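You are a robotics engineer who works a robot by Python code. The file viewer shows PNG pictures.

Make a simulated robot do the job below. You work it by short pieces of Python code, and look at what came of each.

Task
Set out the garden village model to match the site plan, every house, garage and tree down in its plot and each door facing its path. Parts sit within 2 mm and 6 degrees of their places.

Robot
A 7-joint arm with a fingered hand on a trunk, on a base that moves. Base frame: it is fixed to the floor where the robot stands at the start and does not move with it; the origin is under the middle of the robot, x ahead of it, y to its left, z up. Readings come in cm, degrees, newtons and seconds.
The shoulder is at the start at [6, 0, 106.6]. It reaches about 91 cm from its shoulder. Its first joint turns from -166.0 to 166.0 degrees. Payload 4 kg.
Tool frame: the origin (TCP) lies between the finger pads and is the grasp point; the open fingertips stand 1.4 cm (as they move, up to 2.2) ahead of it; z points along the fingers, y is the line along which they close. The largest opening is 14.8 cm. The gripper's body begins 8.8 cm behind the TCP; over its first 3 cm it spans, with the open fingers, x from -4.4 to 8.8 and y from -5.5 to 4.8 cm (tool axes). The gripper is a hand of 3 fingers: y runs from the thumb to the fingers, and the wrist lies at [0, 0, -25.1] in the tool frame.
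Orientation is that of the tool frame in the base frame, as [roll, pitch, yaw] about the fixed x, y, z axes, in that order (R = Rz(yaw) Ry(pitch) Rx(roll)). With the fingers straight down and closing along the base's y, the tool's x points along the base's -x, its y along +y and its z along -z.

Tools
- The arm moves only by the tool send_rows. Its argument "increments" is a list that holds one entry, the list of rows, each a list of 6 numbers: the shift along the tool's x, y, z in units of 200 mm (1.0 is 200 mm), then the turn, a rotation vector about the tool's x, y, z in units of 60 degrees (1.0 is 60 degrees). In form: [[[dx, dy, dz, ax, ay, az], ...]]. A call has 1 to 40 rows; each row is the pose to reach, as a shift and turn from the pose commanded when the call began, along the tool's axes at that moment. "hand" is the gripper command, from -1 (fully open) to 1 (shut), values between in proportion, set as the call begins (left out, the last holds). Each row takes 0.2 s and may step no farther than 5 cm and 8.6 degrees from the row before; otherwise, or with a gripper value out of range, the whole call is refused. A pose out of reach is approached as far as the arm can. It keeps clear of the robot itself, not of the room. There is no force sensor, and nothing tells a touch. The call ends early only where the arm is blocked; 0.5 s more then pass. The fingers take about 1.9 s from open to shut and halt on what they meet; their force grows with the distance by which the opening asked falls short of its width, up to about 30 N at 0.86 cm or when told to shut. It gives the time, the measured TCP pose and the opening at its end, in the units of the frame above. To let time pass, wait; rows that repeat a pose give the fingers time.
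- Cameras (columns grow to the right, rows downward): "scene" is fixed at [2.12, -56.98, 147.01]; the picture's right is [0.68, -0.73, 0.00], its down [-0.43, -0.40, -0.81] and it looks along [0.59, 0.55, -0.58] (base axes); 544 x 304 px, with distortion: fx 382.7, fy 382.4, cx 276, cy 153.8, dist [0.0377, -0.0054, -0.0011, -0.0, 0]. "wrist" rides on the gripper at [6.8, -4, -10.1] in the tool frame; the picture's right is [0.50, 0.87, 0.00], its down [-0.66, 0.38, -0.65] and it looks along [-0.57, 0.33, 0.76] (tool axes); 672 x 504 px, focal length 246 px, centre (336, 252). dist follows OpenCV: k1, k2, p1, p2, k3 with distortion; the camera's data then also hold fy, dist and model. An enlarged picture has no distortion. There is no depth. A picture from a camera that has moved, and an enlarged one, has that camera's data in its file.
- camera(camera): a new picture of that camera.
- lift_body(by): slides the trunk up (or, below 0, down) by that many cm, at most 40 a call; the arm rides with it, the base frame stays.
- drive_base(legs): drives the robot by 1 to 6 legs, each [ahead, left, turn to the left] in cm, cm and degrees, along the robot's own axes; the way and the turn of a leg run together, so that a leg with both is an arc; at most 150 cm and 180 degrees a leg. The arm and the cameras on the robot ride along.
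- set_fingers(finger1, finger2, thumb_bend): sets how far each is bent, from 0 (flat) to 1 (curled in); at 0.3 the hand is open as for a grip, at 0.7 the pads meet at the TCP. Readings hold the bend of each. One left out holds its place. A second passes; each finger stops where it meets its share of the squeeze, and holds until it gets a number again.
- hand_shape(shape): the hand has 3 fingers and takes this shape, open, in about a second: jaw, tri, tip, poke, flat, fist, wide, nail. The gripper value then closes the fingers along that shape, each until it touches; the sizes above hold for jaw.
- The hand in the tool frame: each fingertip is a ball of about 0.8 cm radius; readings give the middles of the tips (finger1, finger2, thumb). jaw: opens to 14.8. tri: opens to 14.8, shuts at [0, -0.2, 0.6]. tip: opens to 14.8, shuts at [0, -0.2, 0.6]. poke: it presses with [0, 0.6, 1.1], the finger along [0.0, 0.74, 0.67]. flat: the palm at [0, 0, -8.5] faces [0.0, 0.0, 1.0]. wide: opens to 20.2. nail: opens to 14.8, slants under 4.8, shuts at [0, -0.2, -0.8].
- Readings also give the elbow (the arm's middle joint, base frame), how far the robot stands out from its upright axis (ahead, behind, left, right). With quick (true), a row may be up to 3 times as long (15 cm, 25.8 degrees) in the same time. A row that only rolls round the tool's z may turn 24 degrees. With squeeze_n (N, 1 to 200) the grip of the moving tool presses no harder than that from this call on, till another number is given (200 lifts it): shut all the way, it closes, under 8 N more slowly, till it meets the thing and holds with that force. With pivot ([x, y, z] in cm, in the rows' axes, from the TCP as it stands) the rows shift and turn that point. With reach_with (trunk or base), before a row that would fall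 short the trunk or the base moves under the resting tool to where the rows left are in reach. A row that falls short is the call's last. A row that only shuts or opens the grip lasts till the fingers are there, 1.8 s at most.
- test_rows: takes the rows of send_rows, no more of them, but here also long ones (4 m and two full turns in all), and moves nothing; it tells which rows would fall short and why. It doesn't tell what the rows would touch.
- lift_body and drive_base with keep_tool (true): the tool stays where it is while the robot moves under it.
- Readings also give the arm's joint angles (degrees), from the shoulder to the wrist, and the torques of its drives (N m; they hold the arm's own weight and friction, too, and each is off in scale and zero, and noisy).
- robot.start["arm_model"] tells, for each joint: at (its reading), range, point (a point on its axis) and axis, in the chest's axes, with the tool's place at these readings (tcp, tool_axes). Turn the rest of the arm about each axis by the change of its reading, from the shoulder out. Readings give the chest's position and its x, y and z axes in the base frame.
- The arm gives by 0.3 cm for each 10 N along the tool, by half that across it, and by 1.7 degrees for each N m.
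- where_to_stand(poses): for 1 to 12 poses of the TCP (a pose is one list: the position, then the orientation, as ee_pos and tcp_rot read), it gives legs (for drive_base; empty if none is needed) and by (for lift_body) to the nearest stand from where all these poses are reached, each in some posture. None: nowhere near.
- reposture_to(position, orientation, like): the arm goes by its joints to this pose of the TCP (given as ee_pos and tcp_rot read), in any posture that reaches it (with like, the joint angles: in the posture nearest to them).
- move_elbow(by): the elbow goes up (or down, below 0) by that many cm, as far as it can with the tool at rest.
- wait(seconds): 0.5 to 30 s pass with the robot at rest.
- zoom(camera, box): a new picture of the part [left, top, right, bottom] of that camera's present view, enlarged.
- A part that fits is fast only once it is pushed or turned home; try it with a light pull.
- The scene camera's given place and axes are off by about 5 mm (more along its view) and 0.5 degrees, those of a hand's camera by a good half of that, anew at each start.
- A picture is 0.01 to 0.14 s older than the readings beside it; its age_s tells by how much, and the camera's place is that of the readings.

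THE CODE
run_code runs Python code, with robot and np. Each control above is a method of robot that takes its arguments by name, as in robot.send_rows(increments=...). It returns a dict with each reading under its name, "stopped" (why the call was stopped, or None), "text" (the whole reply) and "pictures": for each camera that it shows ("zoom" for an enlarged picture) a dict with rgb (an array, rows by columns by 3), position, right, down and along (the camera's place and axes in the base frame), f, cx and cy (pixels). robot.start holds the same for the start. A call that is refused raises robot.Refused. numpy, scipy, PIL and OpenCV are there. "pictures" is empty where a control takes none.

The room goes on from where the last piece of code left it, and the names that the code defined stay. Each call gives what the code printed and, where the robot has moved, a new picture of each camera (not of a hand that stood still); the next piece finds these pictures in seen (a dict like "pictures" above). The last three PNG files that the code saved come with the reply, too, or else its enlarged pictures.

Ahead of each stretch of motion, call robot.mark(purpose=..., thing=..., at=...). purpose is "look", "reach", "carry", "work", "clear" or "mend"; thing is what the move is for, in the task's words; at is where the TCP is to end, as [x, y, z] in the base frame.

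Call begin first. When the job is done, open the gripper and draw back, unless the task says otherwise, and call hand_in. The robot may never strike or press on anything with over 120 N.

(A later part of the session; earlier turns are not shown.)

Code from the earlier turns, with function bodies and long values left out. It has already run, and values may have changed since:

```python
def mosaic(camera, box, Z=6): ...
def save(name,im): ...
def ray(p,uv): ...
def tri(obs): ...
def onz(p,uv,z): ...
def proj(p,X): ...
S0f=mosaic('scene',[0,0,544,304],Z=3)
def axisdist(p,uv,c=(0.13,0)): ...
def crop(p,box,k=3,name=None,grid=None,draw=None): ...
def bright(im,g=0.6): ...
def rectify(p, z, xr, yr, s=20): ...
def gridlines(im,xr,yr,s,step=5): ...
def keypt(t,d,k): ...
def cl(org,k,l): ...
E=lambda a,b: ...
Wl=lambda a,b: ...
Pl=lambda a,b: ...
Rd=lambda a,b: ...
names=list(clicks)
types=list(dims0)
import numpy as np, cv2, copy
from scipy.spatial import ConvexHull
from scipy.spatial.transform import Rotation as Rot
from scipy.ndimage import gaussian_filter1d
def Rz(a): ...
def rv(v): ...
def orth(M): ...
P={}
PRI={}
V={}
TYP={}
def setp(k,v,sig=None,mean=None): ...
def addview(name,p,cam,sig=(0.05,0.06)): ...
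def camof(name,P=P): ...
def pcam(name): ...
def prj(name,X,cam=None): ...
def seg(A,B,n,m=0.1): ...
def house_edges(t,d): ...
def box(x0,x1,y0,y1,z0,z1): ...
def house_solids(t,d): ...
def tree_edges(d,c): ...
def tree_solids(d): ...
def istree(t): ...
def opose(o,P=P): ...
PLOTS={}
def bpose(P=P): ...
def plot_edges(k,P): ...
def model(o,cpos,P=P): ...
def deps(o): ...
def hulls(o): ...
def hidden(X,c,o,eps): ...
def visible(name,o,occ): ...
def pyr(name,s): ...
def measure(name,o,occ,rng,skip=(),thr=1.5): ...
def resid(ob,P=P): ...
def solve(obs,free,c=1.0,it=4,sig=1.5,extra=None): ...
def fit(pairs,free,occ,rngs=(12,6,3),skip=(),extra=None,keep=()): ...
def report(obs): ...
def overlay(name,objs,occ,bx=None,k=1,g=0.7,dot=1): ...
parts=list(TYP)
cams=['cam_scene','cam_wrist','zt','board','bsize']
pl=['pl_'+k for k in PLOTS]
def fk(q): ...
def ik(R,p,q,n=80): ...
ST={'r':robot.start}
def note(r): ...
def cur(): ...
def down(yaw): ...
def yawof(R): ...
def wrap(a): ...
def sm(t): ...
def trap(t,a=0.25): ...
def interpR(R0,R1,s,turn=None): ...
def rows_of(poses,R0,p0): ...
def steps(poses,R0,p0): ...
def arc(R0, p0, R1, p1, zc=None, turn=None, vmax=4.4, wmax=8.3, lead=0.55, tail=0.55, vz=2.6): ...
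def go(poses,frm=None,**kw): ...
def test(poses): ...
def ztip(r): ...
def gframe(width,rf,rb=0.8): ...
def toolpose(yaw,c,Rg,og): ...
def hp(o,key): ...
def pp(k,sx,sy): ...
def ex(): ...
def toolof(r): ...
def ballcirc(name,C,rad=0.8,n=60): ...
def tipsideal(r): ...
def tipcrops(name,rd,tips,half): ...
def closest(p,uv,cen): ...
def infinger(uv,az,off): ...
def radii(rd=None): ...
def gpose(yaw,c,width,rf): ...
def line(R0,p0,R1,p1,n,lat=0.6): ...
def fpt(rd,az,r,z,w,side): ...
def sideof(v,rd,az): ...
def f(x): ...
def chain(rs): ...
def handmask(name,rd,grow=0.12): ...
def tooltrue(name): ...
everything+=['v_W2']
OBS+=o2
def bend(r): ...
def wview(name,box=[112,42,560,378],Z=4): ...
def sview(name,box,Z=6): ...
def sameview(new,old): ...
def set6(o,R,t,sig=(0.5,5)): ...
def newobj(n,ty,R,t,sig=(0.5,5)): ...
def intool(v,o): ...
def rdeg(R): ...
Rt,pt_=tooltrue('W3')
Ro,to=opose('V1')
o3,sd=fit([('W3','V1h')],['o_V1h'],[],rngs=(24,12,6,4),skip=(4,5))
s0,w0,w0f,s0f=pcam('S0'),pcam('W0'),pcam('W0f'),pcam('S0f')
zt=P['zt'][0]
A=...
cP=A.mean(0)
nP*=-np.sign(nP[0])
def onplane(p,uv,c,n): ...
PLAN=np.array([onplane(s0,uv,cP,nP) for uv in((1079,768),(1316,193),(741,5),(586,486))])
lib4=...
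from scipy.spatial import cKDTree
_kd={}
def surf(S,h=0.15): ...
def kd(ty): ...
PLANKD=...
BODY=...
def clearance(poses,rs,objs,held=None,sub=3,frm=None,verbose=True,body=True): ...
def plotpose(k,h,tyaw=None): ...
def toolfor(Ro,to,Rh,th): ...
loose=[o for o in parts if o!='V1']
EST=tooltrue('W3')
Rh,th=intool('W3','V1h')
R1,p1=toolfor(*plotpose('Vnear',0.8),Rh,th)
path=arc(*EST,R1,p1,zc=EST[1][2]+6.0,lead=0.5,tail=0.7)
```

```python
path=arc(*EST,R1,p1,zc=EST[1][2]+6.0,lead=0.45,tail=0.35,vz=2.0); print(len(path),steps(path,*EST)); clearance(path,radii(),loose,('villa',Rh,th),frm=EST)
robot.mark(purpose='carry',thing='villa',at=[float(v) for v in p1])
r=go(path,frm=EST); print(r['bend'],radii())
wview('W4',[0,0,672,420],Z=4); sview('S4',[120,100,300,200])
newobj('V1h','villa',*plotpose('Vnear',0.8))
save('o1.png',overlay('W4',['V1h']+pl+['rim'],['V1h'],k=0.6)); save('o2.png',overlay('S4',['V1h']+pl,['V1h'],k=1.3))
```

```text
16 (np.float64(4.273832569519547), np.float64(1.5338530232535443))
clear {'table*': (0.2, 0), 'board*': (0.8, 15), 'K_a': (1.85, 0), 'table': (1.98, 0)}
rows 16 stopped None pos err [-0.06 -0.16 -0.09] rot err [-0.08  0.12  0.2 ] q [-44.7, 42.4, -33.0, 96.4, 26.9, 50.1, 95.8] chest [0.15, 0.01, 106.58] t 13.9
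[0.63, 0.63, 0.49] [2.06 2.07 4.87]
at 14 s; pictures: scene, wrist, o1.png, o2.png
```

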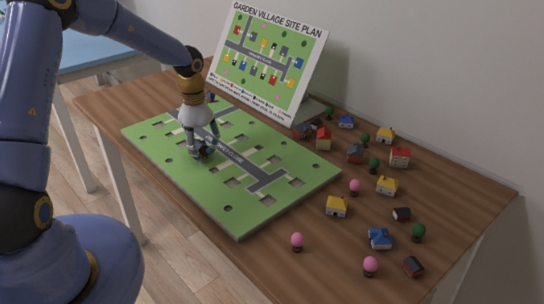

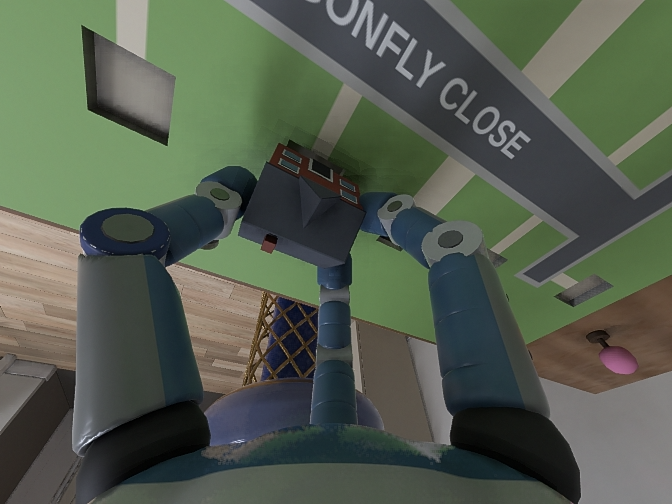

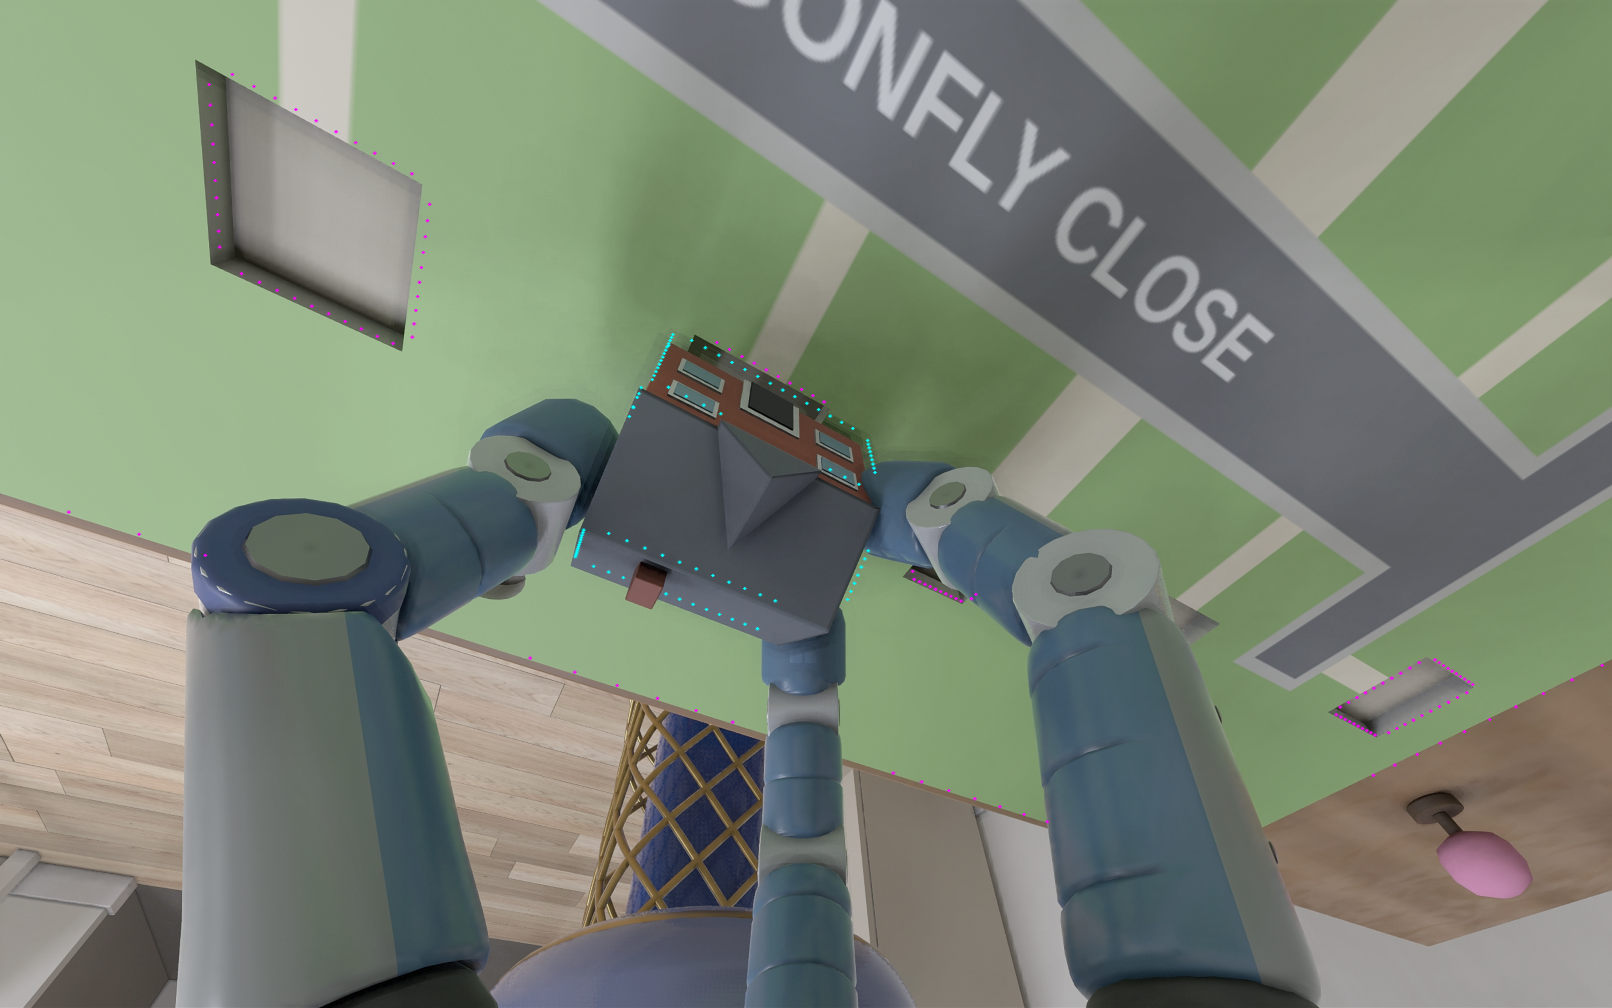

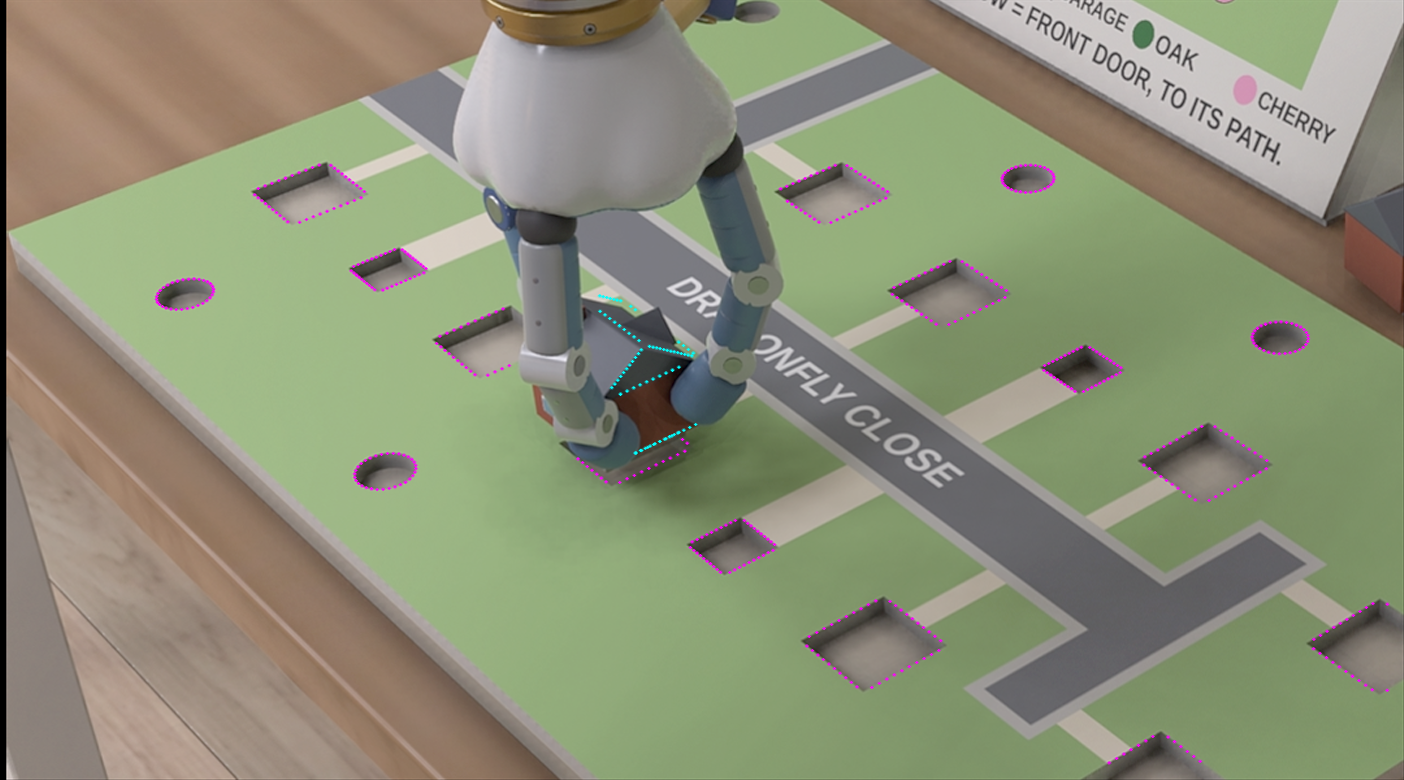

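```python
Rb,tb=bpose(); s1=pcam('S1')
for uv in [(336,166),(408,143),(508,214),(551,246),(735,121),(787,145),(956,531),(1030,490),(1080,524),(852,659),(803,620),(882,575)]: print(uv,((onz(s1,uv,tb[2])-tb)@Rb)[:2])
```

```text
(336, 166) [-2.15 29.97]
(408, 143) [ 2.22 29.55]
(508, 214) [ 2.2  19.05]
(551, 246) [ 2.11 14.72]
(735, 121) [17.67 19.09]
(787, 145) [18.17 14.85]
(956, 531) [  2.2 -17.8]
(1030, 490) [  6.7  -17.84]
(1080, 524) [  6.68 -21.18]
(852, 659) [ -6.67 -21.23]
(803, 620) [ -6.66 -17.92]
(882, 575) [ -2.23 -17.91]
at 14 s; pictures: none, as the robot has not moved
```

```python
lib5=r'''
setp('road',[2.2,-2.2,19.05,14.8,-17.85,-21.2,6.7,-6.7,0.5,1.1,0.0],[0.3]*10+[0.05])
def road_edges(P):
    xa,xb,ya,yb,yc,yd,xc,xd,wh,wg,z=P['road']; L=[]
    r0=(2.2,-2.2,19.05,14.8,-17.85,-21.2,6.7,-6.7)
    L+=[((xa,19.4),(xa,29.7),14),((xa,14.4),(xa,-17.5),50),((xb,29.7),(xb,-17.5),70),((2.5,ya),(17.7,ya),24),((2.5,yb),(17.7,yb),24),((2.5,yc),(6.4,yc),8),((-2.5,yc),(-6.4,yc),8),((6.4,yd),(-6.4,yd),20),((xc,-18.1),(xc,-20.9),7),((xd,-18.1),(xd,-20.9),7)]
    for k,(kind,dr,_) in PLOTS.items():
        if kind=='T': continue
        c=PL0[k]; h=1.75 if kind=='H' else 1.15; w=wh if kind=='H' else wg
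        for s in(1,-1):
            if dr in(0,180): sg=1 if dr==0 else -1; L.append(((c[0]+sg*(h+.25),c[1]+s*w),(-sg*2.5,c[1]+s*w),7))
            else:
                sg=1 if dr==90 else -1; e={'Tfar':19.35,'VfarL':14.5}.get(k,-21.5); L.append(((c[0]+s*w,c[1]+sg*(h+.25)),(c[0]+s*w,e),6))
    A=np.array([l[0] for l in L]);B=np.array([l[1] for l in L]); n=[l[2] for l in L]; t=np.concatenate([np.linspace(0,1,k) for k in n])[:,None]; A=np.repeat(A,n,0);B=np.repeat(B,n,0)
    X=A+(B-A)*t; T=(B-A)/np.linalg.norm(B-A,axis=1)[:,None]
    return np.c_[X,np.full(len(X),z)],np.c_[T,np.zeros(len(X))],np.zeros(len(X),int)
_model0=model; _deps0=deps
def model(o,cpos,P=P):
    if o=='pl_road':
        R,t=bpose(P); X,T,L=road_edges(P); return X@R.T+t,T@R.T,L
    return _model0(o,cpos,P)
def deps(o): return ['board','road'] if o=='pl_road' else _deps0(o)
'''
PL0={k:P['pl_'+k].copy() for k in PLOTS}; print(PL0)
open('lib5.py','w').write(lib5); exec(lib5)
orr,sd=fit([(v,'pl_road') for v in('S0','W0','S1','W1')],['road'],parts,rngs=(6,4,3)); report(orr); print(P['road'],sd)
OBS+=orr; everything+=['road']; BRD=pl+['rim','pl_road']
def locate(v,objs,occ,rngs=(30,16,8,4)):
    sv=PRI['v_'+v]; PRI['v_'+v]=(np.zeros(6),np.array([.3]*3+[.4]*3))
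    ob,sd=fit([(v,o) for o in objs],['v_'+v],occ,rngs=rngs,skip=(4,5)); PRI['v_'+v]=sv; handmask(v,V[v]['rd'],0.05)
    report(ob); print('view corr',P['v_'+v],'sd',sd['v_'+v]); return ob
o4=locate('W4',BRD+['K_a'],['V1h']+loose)
Rt,pt_=tooltrue('W4'); newobj('V1h','villa',Rt@Rh,Rt@th+pt_)
oh,sd=fit([('W4','V1h')],['o_V1h'],[],rngs=(16,8,4),skip=(4,5)); report(oh)
def offplot(o,k):
    Ro,to=opose(o); Rp,tp=plotpose(k,0); Rb,_=bpose(); return Rb.T@(to-tp),rdeg(Rb.T@Ro@Rp.T@Rb)
print('off',offplot('V1h','Vnear'),sd); Rh2,th2=intool('W4','V1h'); print(th2,rdeg(Rh2@np.diag([1,-1,-1])))
print(report([measure('S4','V1h',[],4,(4,5))]))
save('o1.png',overlay('W4',['V1h']+BRD,['V1h'],k=0.6)); save('o2.png',overlay('S4',['V1h']+BRD,['V1h'],[380,200,620,400],k=5))
```

```text
{'Tfar': array([ 8.49, 23.98]), 'VfarL': array([8.48, 9.99]), 'Cfar': array([7.5 , 0.99]), 'Gfar': array([ 8. , -6.5]), 'VfarR': array([  7.5, -14. ]), 'Bend': array([  4.99, -25.5 ]), 'Cend': array([ -5.01, -25.5 ]), 'Cnear': array([-7.52, 24.47]), 'GnearL': array([-8.01, 17.18]), 'Bnear': array([-7.51,  9.99]), 'Vnear': array([-7.5,  1. ]), 'GnearR': array([-8.01, -6.5 ]), 'Tnear': array([ -7.51, -14.  ]), 'O1': array([15.18, 25.  ]), 'K1': array([15.2 ,  5.51]), 'O2': array([ 15., -10.]), 'O3': array([ 13.99, -23.99]), 'K2': array([-14.81,  20.98]), 'O4': array([-14.81,   5.49]), 'K3': array([-14.  , -20.99])}
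S0 pl_road:186/201,0.1
W0 pl_road:380/406,0.1
S1 pl_road:376/406,0.1
W1 pl_road:29/30,0.3
[  2.21  -2.21  19.03  14.99 -17.79 -21.21   6.71  -6.72   0.52   1.12  -0.  ] {'road': array([0.01, 0.01, 0.02, 0.02, 0.01, 0.01, 0.02, 0.01, 0.01, 0.01, 0.  ])}
W4 pl_Cend:36/40,0.2 pl_Bnear:31/40,0.5 pl_Vnear:5/10,0.7 pl_GnearR:10/14,0.1 rim:26/27,0.2 pl_road:131/148,0.3 K_a:67/102,0.4
view corr [ 0.09 -0.14 -0.05 -0.05  0.08 -0.02] sd [0.01 0.01 0.   0.01 0.03 0.01]
W4 V1h:86/91,0.2
off (array([-0.18, -0.14,  0.75]), array([-0.61,  0.25,  0.11])) {'o_V1h': array([0.01, 0.01, 0.01, 0.12, 0.16, 0.13])}
[ 0.2  -1.94  3.23] [ 0.82 -0.12 -0.41]
S4 V1h:57/66,0.8
None
at 14 s; pictures: o1.png, o2.png
```

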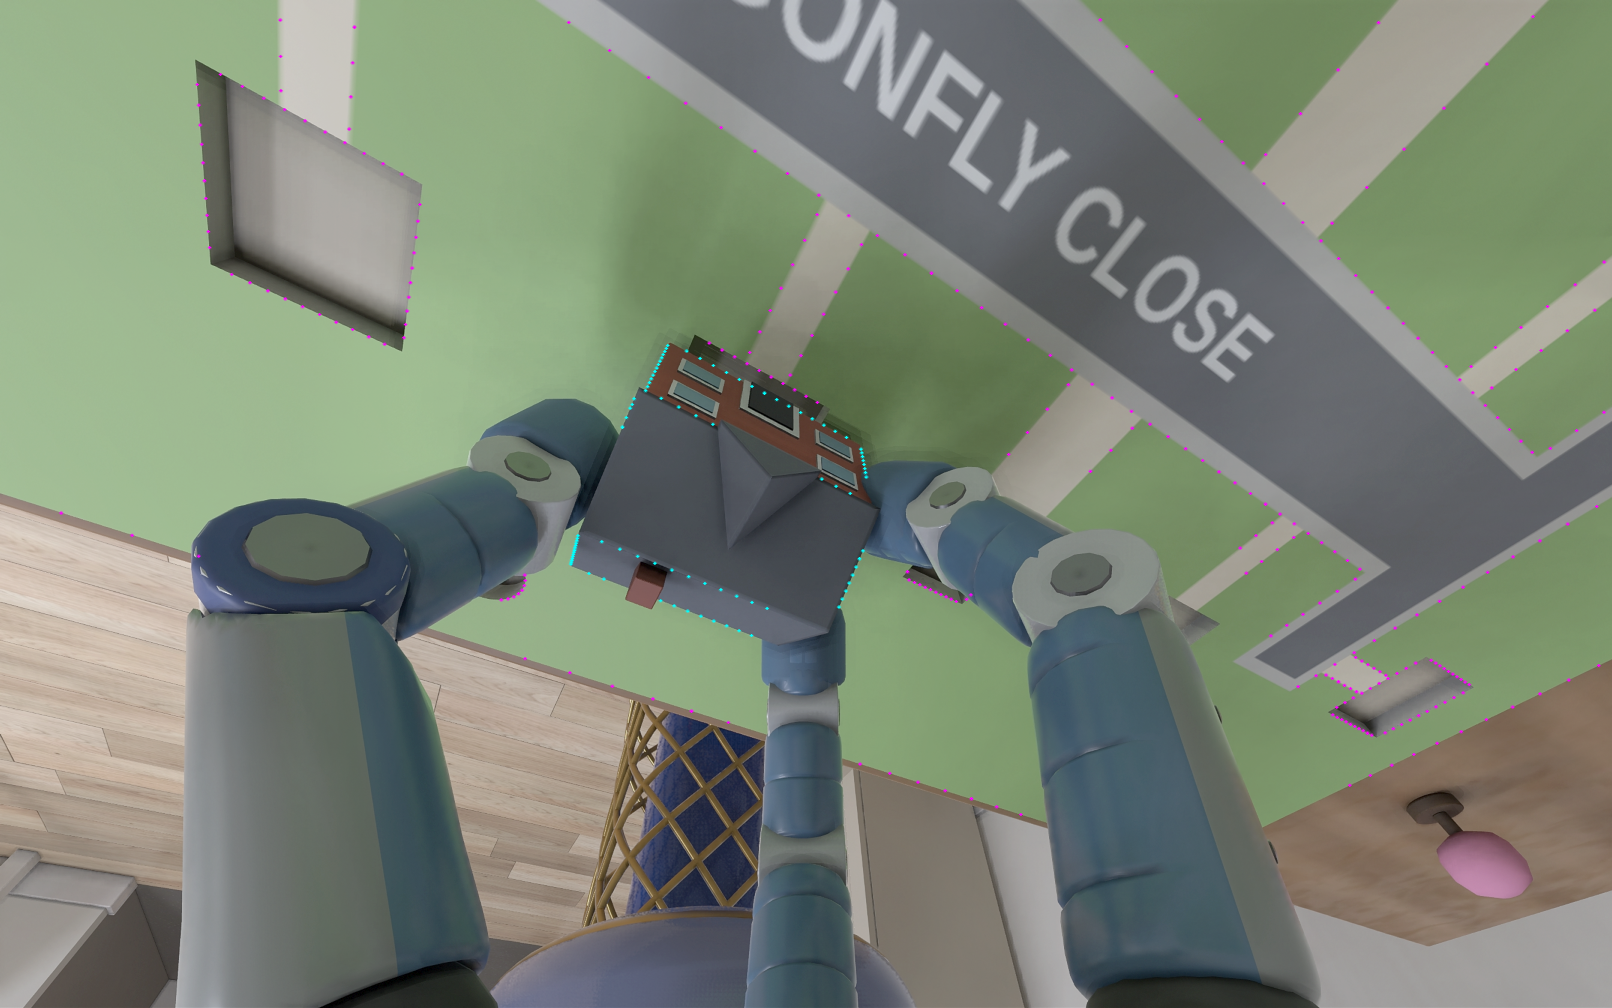

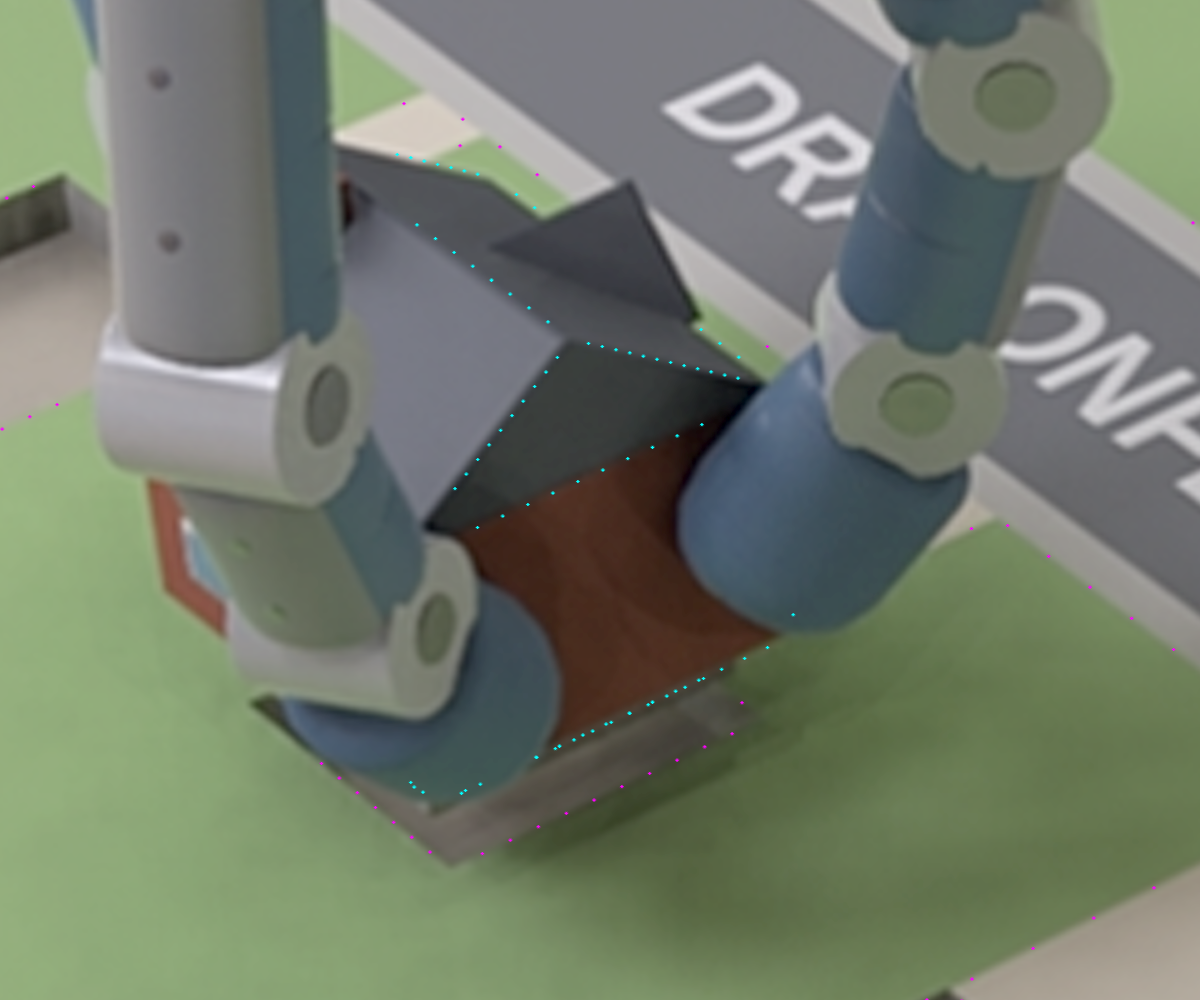

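```python
OBS+=o4; everything+=['v_W4']; PRI['v_W4']=(np.zeros(6),np.array([.1]*3+[.12]*3))
for v in('W0','W1','W2'): PRI['v_'+v]=(np.zeros(6),np.array([.1]*3+[.12]*3))
for t in types: P['d_'+t][6]=1.68 if t!='garage' else 1.08
ims=[]
for v,o in(('W0','C3'),('W0','T2'),('S0','T2'),('S0','C3'),('W0','G2'),('S0','G2')):
    c=prj(v,opose(o)[1]+[0,0,0.3]); ims.append(bright(crop(V[v]['p'],[c[0]-66,c[1]-45,c[0]+66,c[1]+45],4),0.45)[:350,:520])
save('c1.png',np.vstack([np.hstack(ims[i:i+2]) for i in(0,2,4)]))
p=robot.zoom(camera='wrist',box=[575,318,645,380])['pictures']['zoom']; save('c2.png',bright(p['rgb'],0.5))
```

```text
at 14 s; pictures: c1.png, c2.png
```

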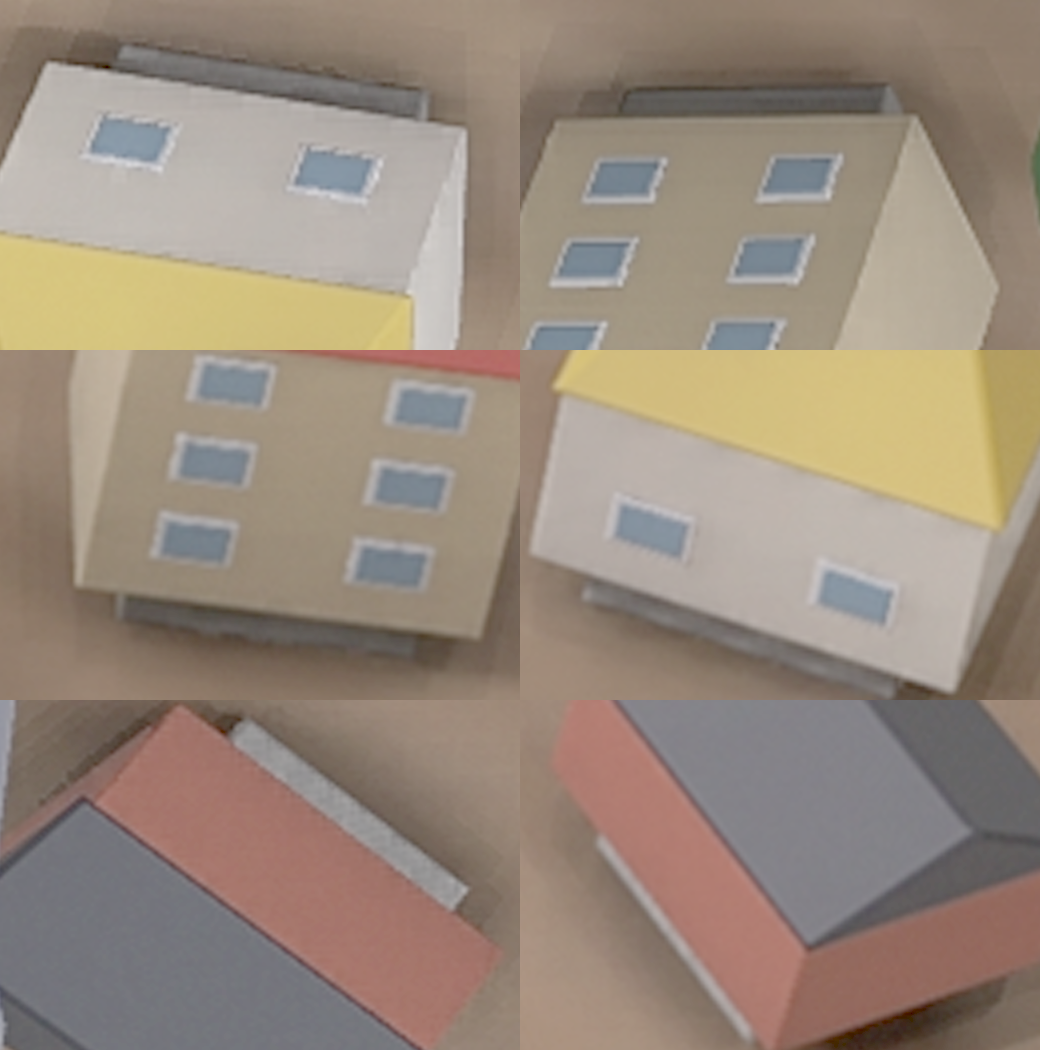

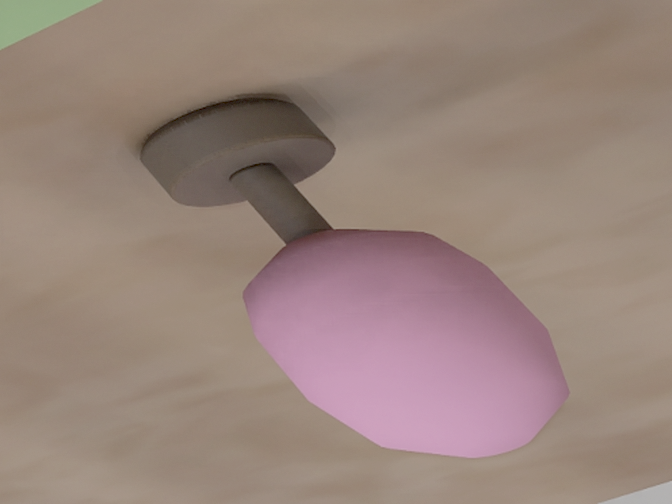

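```python
op=[measure(v,o,parts,3,skip=(0,1,2,3)) for v in('S0','W0') for o in names]
sd=solve(OBS+op,everything,it=3,c=1.0); [print(k,P[k],sd[k]) for k in cams+['v_W0','v_W1','v_W2','v_W4','hs']+['d_'+t for t in types+['oak','cherry']]]
def refit_held(v,o,Rh,th,rngs=(16,8,4),views=()):
    Rt,pt_=tooltrue(v); newobj(o,TYP[o],Rt@Rh,Rt@th+pt_)
    oh,sd=fit([(v,o)]+[(w,o) for w in views],['o_'+o],[],rngs=rngs,skip=(4,5)); report(oh); Rh,th=intool(v,o)
    print('in hand',th,rdeg(Rh@np.diag([1,-1,-1])),'sd',sd['o_'+o]); return Rh,th,oh
Rh,th,oh=refit_held('W4','V1h',Rh2,th2); print(offplot('V1h','Vnear'))
EST=tooltrue('W4'); R1,p1=toolfor(*plotpose('Vnear',0.2),Rh,th); print(p1-EST[1])
path=line(*EST,R1,p1,3,lat=0.67)
r=go(path,frm=EST); print(r['bend'],radii())
wview('W5',[0,0,672,336],Z=4); o5=locate('W5',BRD,['V1h']+loose)
Rh,th,oh=refit_held('W5','V1h',Rh,th); print('off',offplot('V1h','Vnear')); print('tool err',tooltrue('W5')[1]-p1,rdeg(tooltrue('W5')[0]@R1.T))
```

```text
cam_scene [ 0.02 -0.72  0.72 -0.49  0.05 -0.15] [0.14 0.25 0.19 0.02 0.12 0.08]
cam_wrist [ 0.11 -0.07  0.41  0.24  0.28  0.2 ] [0.09 0.2  0.24 0.06 0.11 0.12]
zt [80.15] [0.31]
board [59.59 17.47 81.92 -4.66] [0.1  0.08 0.31 0.14]
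bsize [18.   29.99] [0.01 0.01]
v_W0 [-0.02 -0.01  0.07 -0.07  0.02  0.03] [0.1  0.1  0.05 0.06 0.06 0.06]
v_W1 [ 0.03 -0.02 -0.06 -0.07  0.03  0.07] [0.07 0.06 0.05 0.06 0.07 0.06]
v_W2 [-0.04  0.1   0.   -0.02 -0.08 -0.08] [0.07 0.06 0.05 0.07 0.08 0.06]
v_W4 [ 0.01 -0.09 -0.03 -0.03  0.03 -0.01] [0.09 0.06 0.05 0.06 0.07 0.06]
hs [1.75 1.14 1.08] [0.   0.01 0.  ]
d_villa [1.99 2.29 3.4  4.9  2.39 0.11 1.71 0.59] [0.   0.   0.01 0.01 0.   0.   0.01 0.01]
d_cottage [1.99 2.3  3.02 4.5  1.16 0.09 1.66 0.61] [0.01 0.   0.01 0.01 0.01 0.   0.01 0.01]
d_bung [2.   2.3  2.28 3.77 0.79 0.1  1.68 0.6 ] [0.   0.   0.01 0.01 0.01 0.   0.01 0.01]
d_town [2.   2.29 4.4  5.91 2.41 0.11 1.66 0.62] [0.01 0.01 0.02 0.02 0.02 0.01 0.01 0.02]
d_garage [1.59 1.38 2.18 3.11 1.66 0.11 1.1  0.57] [0.   0.   0.01 0.01 0.01 0.   0.01 0.01]
d_oak [1.43 1.63 3.12 1.05 0.57] [0.01 0.01 0.02 0.   0.02]
d_cherry [1.43 1.72 3.13 1.04 0.6 ] [0.   0.01 0.01 0.   0.01]
W4 V1h:86/91,0.2
in hand [ 0.19 -1.93  3.34] [ 0.82 -0.13 -0.46] sd [0.01 0.01 0.01 0.12 0.16 0.13]
(array([-0.18, -0.14,  0.72]), array([-0.59,  0.21,  0.11]))
[ 0.18  0.09 -0.54]
rows 3 stopped None pos err [ 0.2   0.01 -0.26] rot err [ 0.18 -0.49  0.23] q [-44.2, 42.7, -32.3, 97.0, 27.8, 48.4, 95.0] chest [0.14, 0.01, 106.58] t 15.0
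[0.63, 0.63, 0.49] [2.06 2.07 4.87]
W5 pl_Cend:36/40,0.1 pl_Bnear:33/40,0.1 pl_Vnear:1/10,1.7 pl_GnearR:17/17,0.1 pl_O4:11/11,0.2 rim:18/18,0.1 pl_road:134/153,0.1
view corr [-0.15  0.01 -0.13 -0.06  0.07 -0.12] sd [0.01 0.01 0.   0.01 0.03 0.01]
W5 V1h:84/90,0.2
in hand [ 0.15 -1.92  3.34] [ 0.63 -1.68 -0.5 ] sd [0.01 0.01 0.01 0.13 0.16 0.12]
off (array([0.  , 0.03, 0.1 ]), array([-0.05,  1.14,  0.14]))
tool err [ 0.02  0.03 -0.1 ] [ 0.1  -0.42  0.12]
at 15 s; pictures: scene, wrist, 237_zoom.png, 238_zoom.png, 239_zoom.png
```

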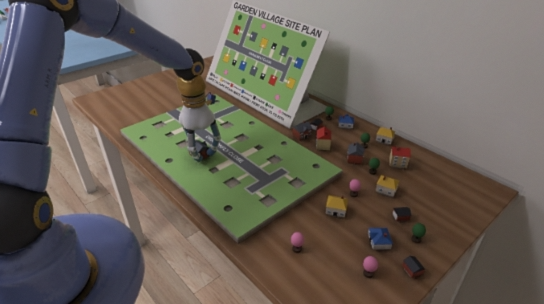

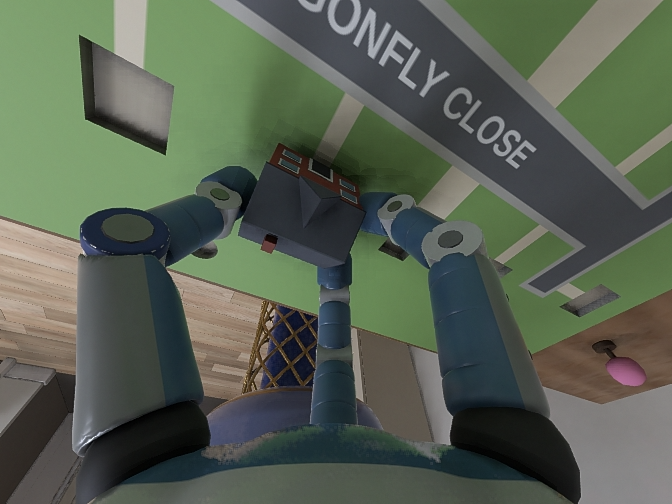

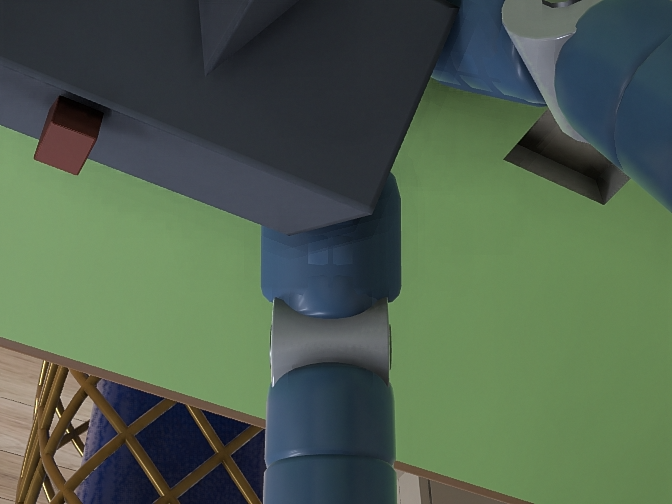

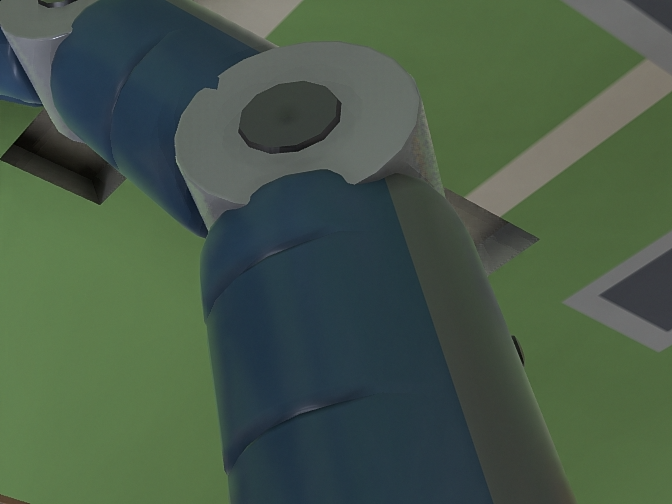

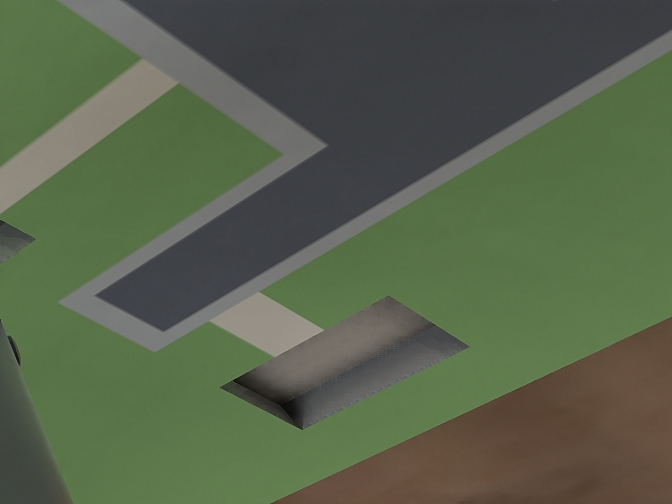

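```python
bx=[920,520,1500,1100]
save('c1.png',np.hstack([overlay('W4',[],[],bx,k=1.4,g=0.55),overlay('W5',['V1h','pl_Vnear'],['V1h'],bx,k=1.4,g=0.55)]))
a=crop(V['W4']['p'],bx,1.4).mean(2); b=crop(V['W5']['p'],bx,1.4).mean(2); save('c2.png',bright(np.stack([a,b,b],-1),0.5))
sview('S5',[170,125,240,175]); ob=measure('S5','V1h',[],4,(4,5)); report([ob]); save('c3.png',overlay('S5',['V1h','pl_Vnear'],['V1h'],[90,60,320,240],k=5))
```

```text
S5 V1h:49/68,0.6
at 15 s; pictures: c1.png, c2.png, c3.png
```

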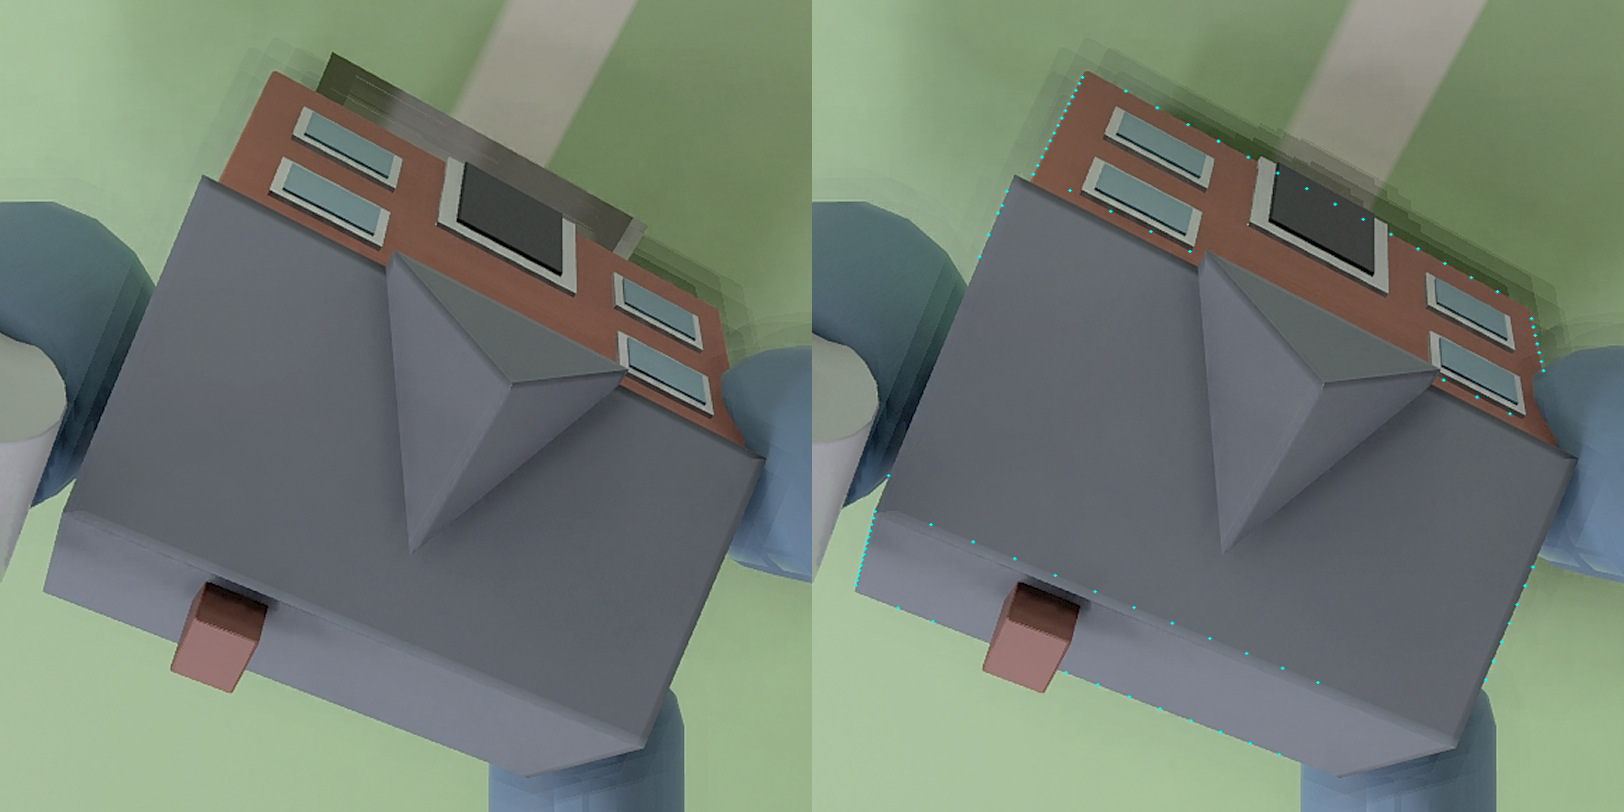

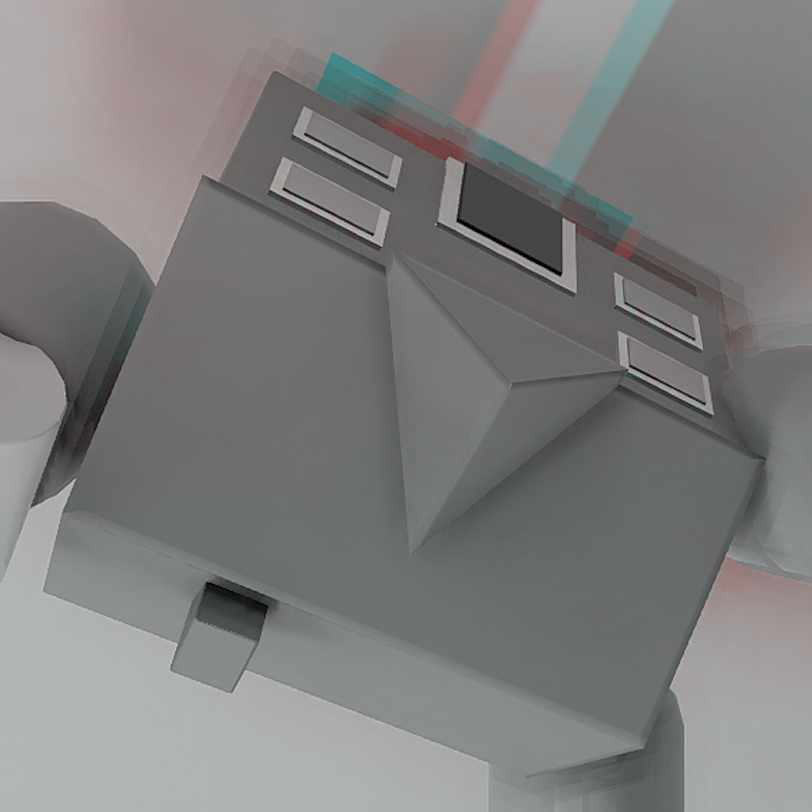

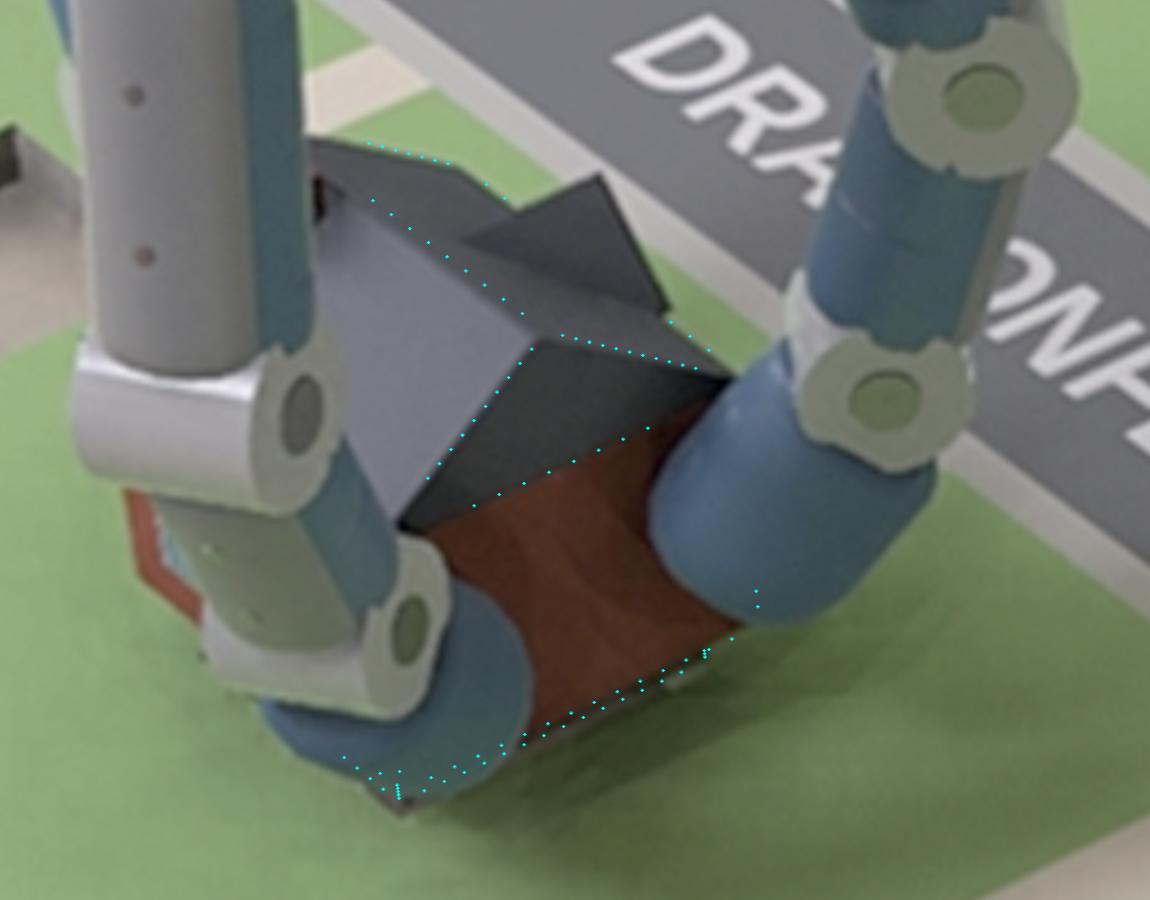

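```python
lib6=r'''
LE={}
def raycast(o,c,D):
    R,t=opose(o); x=(c-t)@R; d=D@R; best=np.full(len(d),np.inf); N=np.zeros((len(d),3))
    for E in hulls(o):
        num=-(E[:,:3]@x+E[:,3]); den=d@E[:,:3].T
        with np.errstate(divide='ignore',invalid='ignore'): tt=num[None]/den
        a=np.where(den<0,tt,0); t0=a.max(1); t1=np.where(den>0,tt,1e9).min(1); h=(t0<t1)&(t0<best)&(t0>0)
        best[h]=t0[h]; N[h]=E[a.argmax(1)[h],:3]
    return best,N,x,d
def raysof(v,uv):
    R,t=camof(v); p=V[v]['p']; return t,np.c_[(uv[:,0]-p['cx'])/p['f'],(uv[:,1]-p['cy'])/p['f'],np.ones(len(uv))]@R.T
def profiles(im,uv,nr,ds,s=1):
    tg=np.c_[nr[:,1],-nr[:,0]]
    G=uv[:,None,None]+nr[:,None,None]*ds[None,:,None,None]+tg[:,None,None]*(np.array([-2,-1,0,1,2.])*s)[None,None,:,None]
    G=G.astype(np.float32).reshape(len(uv),-1,2)
    pr=cv2.remap(im,G[...,0],G[...,1],cv2.INTER_LINEAR).reshape(len(uv),len(ds),5,3).mean(2)
    return gaussian_filter1d(np.log(pr+12),1.6,axis=1,order=1,mode='nearest')
def learn(v,o,key,nmax=500):
    im=V[v]['p']['rgb']; R,t=camof(v); X=model(o,t)[0]; uv=prj(v,X); x0,y0=np.maximum(uv.min(0).astype(int)-40,12); x1,y1=np.minimum(uv.max(0).astype(int)+40,np.array(im.shape[1::-1])-12)
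    sub=cv2.GaussianBlur(np.log(im[y0:y1,x0:x1].astype(np.float32)+12),(0,0),1.0)
    gx=cv2.Sobel(sub,-1,1,0)/8; gy=cv2.Sobel(sub,-1,0,1)/8; bl=lambda a:cv2.GaussianBlur(a.sum(2),(0,0),2.0)
    a,b,c=bl(gx*gx),bl(gx*gy),bl(gy*gy); coh=np.sqrt((a-c)**2+4*b*b)/(a+c+1e-9); ang=0.5*np.arctan2(2*b,a-c); mag=np.sqrt((gx**2+gy**2).sum(2))
    yy,xx=np.mgrid[:mag.shape[0],:mag.shape[1]].astype(np.float32); cs,sn=np.cos(ang),np.sin(ang)
    ok=(mag>0.03)&(coh>0.85)&(mag>=cv2.remap(mag,xx+cs,yy+sn,1))&(mag>=cv2.remap(mag,xx-cs,yy-sn,1))
    uv=np.c_[xx[ok]+x0,yy[ok]+y0].astype(float); nr=np.c_[cs[ok],sn[ok]].astype(float)
    m=V[v]['mask']; k=m.shape[1]/im.shape[1]; g=m[(uv[:,1]*k).astype(int),(uv[:,0]*k).astype(int)]==0
    for s in(-7,0,7): g&=np.isfinite(raycast(o,*raysof(v,uv+nr*s))[0])
    uv,nr=uv[g],nr[g]; i=np.unique(np.c_[(uv//5).astype(int),np.round(np.arctan2(nr[:,1],nr[:,0])*2).astype(int)],axis=0,return_index=True)[1]
    if len(i)>nmax: i=np.random.RandomState(0).choice(i,nmax,replace=False)
    uv,nr=uv[i],nr[i]; tt,N,x,d=raycast(o,*raysof(v,uv)); X=x+d*tt[:,None]
    d2=raysof(v,uv+np.c_[nr[:,1],-nr[:,0]])[1]@opose(o)[0]; X2=x+d2*(((X-x)*N).sum(1)/(d2*N).sum(1))[:,None]; T=X2-X; T/=np.linalg.norm(T,axis=1)[:,None]
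    LE[key]=dict(X=X,T=T,prof=profiles(im.astype(np.float32),uv,nr,np.arange(-10,11)*0.5),f=V[v]['p']['f']); return len(X)
_model1=model; _deps1=deps; _measure1=measure
def model(o,cpos,P=P):
    if o.endswith('~'):
        R,t=opose(o[:-1],P); l=LE[o[:-1]]; return l['X']@R.T+t,l['T']@R.T,np.full(len(l['X']),9)
    return _model1(o,cpos,P)
def deps(o): return ['o_'+o[:-1]] if o.endswith('~') else _deps1(o)
def measure(name,o,occ,rng,skip=(),thr=1.5):
    if not o.endswith('~'): return _measure1(name,o,occ,rng,skip,thr)
    l=LE[o[:-1]]; X,T,L=model(o,None); uv=prj(name,X); tg=prj(name,X+0.01*T)-uv; tg/=np.linalg.norm(tg,axis=1)[:,None]; nr=np.c_[-tg[:,1],tg[:,0]]
    im=pyr(name,1); H,W=im.shape[:2]; m=V[name]['mask']; k=m.shape[1]/W; ii=np.clip((uv*k).astype(int),0,[m.shape[1]-1,m.shape[0]-1]); ok=m[ii[:,1],ii[:,0]]==0
    sc=V[name]['p']['f']/l['f']; n=int(rng*2/sc)+1; pr=profiles(im,uv,nr,np.arange(-10-n,11+n)*0.5*sc); ref=l['prof'].reshape(len(X),-1); ref=ref/np.linalg.norm(ref,axis=1)[:,None]
    S=[];A=[]
    for j in range(2*n+1):
        w=pr[:,j:j+21].reshape(len(X),-1); nn=np.linalg.norm(w,axis=1)+1e-6; S.append((w*ref).sum(1)/nn); A.append(nn)
    S=np.array(S).T; ds=np.arange(-n,n+1)*0.5*sc; j=(S-0.1*(ds/rng)**2).argmax(1); r=np.arange(len(X)); ok&=(j>0)&(j<2*n)&(S[r,j]>0.8); j=j.clip(1,2*n-1)
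    a,b,c=S[r,j-1],S[r,j],S[r,j+1]; d=ds[j]+0.5*sc*np.clip(0.5*(a-c)/np.minimum(a-2*b+c,-1e-6),-1,1)
    if ok.sum()==0: return None
    return dict(v=name,o=o,idx=np.where(ok)[0],uv=(uv+nr*d[:,None])[ok],n=nr[ok],w=np.ones(ok.sum()),nvis=len(X),L=L[ok])
def refit_held(v,o,Rh,th,rngs=(16,8,4),views=(),occ=()):
    Rt,pt_=tooltrue(v); newobj(o,TYP[o],Rt@Rh,Rt@th+pt_); tr=istree(TYP[o])
    pairs=[(v,o)]+([(v,o+'~')] if o in LE and not tr else [])
    oh,sd=fit(pairs,['o_'+o],list(occ),rngs=rngs,skip=(4,5))
    oh,sd=fit(pairs+[(w,o) for w in views],['o_'+o],list(occ),rngs=(4,3),skip=(4,5)); report(oh); Rh,th=intool(v,o)
    print('in hand',th,rdeg(Rh@np.diag([1,-1,-1])),'sd',sd['o_'+o]); return Rh,th,oh
'''
open('lib6.py','w').write(lib6); exec(lib6)
print(learn('W2','V1','V1h'))
sameview('W3','W2'); refit_held('W3','V1h',Rh,th); print(P['o_V1h'],P['zt'])
for v,s in(('W4',()),('W4',('S4',)),('W5',()),('W5',('S5',))):
    Rh,th,oh=refit_held(v,'V1h',Rh,th,views=s); print('off',offplot('V1h','Vnear'))
im=overlay('W5',['V1h'],['V1h'],bx,k=1.6,g=0.55)
for u in (oh[1]['uv']-bx[:2])*1.6: cv2.circle(im,(int(u[0]),int(u[1])),1,(255,255,0),-1)
save('c1.png',im)
```

```text
500
W3 V1h:85/93,0.3 V1h~:404/500,0.2
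in hand [ 0.18 -2.    3.24] [ 1.24  0.14 -0.48] sd [0.   0.   0.   0.04 0.05 0.05]
[ 53.69 -22.64  80.16 -19.58   1.3   -0.39] [80.15]
W4 V1h:86/91,0.3 V1h~:423/500,0.2
in hand [ 0.2  -1.92  3.34] [ 0.66 -0.06 -0.46] sd [0.   0.01 0.01 0.06 0.08 0.07]
off (array([-0.18, -0.15,  0.73]), array([-0.75,  0.14,  0.1 ]))
W4 V1h:86/91,0.3 V1h~:423/500,0.2
S4 V1h:61/66,0.8
in hand [ 0.19 -1.92  3.34] [ 0.66 -0.06 -0.45] sd [0.   0.01 0.01 0.06 0.08 0.06]
off (array([-0.18, -0.15,  0.73]), array([-0.75,  0.14,  0.1 ]))
W5 V1h:86/91,0.2 V1h~:414/500,0.2
in hand [ 0.2  -1.92  3.34] [ 0.65 -0.07 -0.47] sd [0.   0.01 0.01 0.06 0.08 0.07]
off (array([0.05, 0.03, 0.11]), array([-0.04, -0.47,  0.13]))
W5 V1h:87/91,0.1 V1h~:416/500,0.2
S5 V1h:57/67,0.3
in hand [ 0.19 -1.92  3.34] [ 0.68 -0.04 -0.46] sd [0.   0.01 0.01 0.06 0.08 0.06]
off (array([0.05, 0.03, 0.1 ]), array([-0.01, -0.5 ,  0.11]))
at 15 s; pictures: c1.png
```

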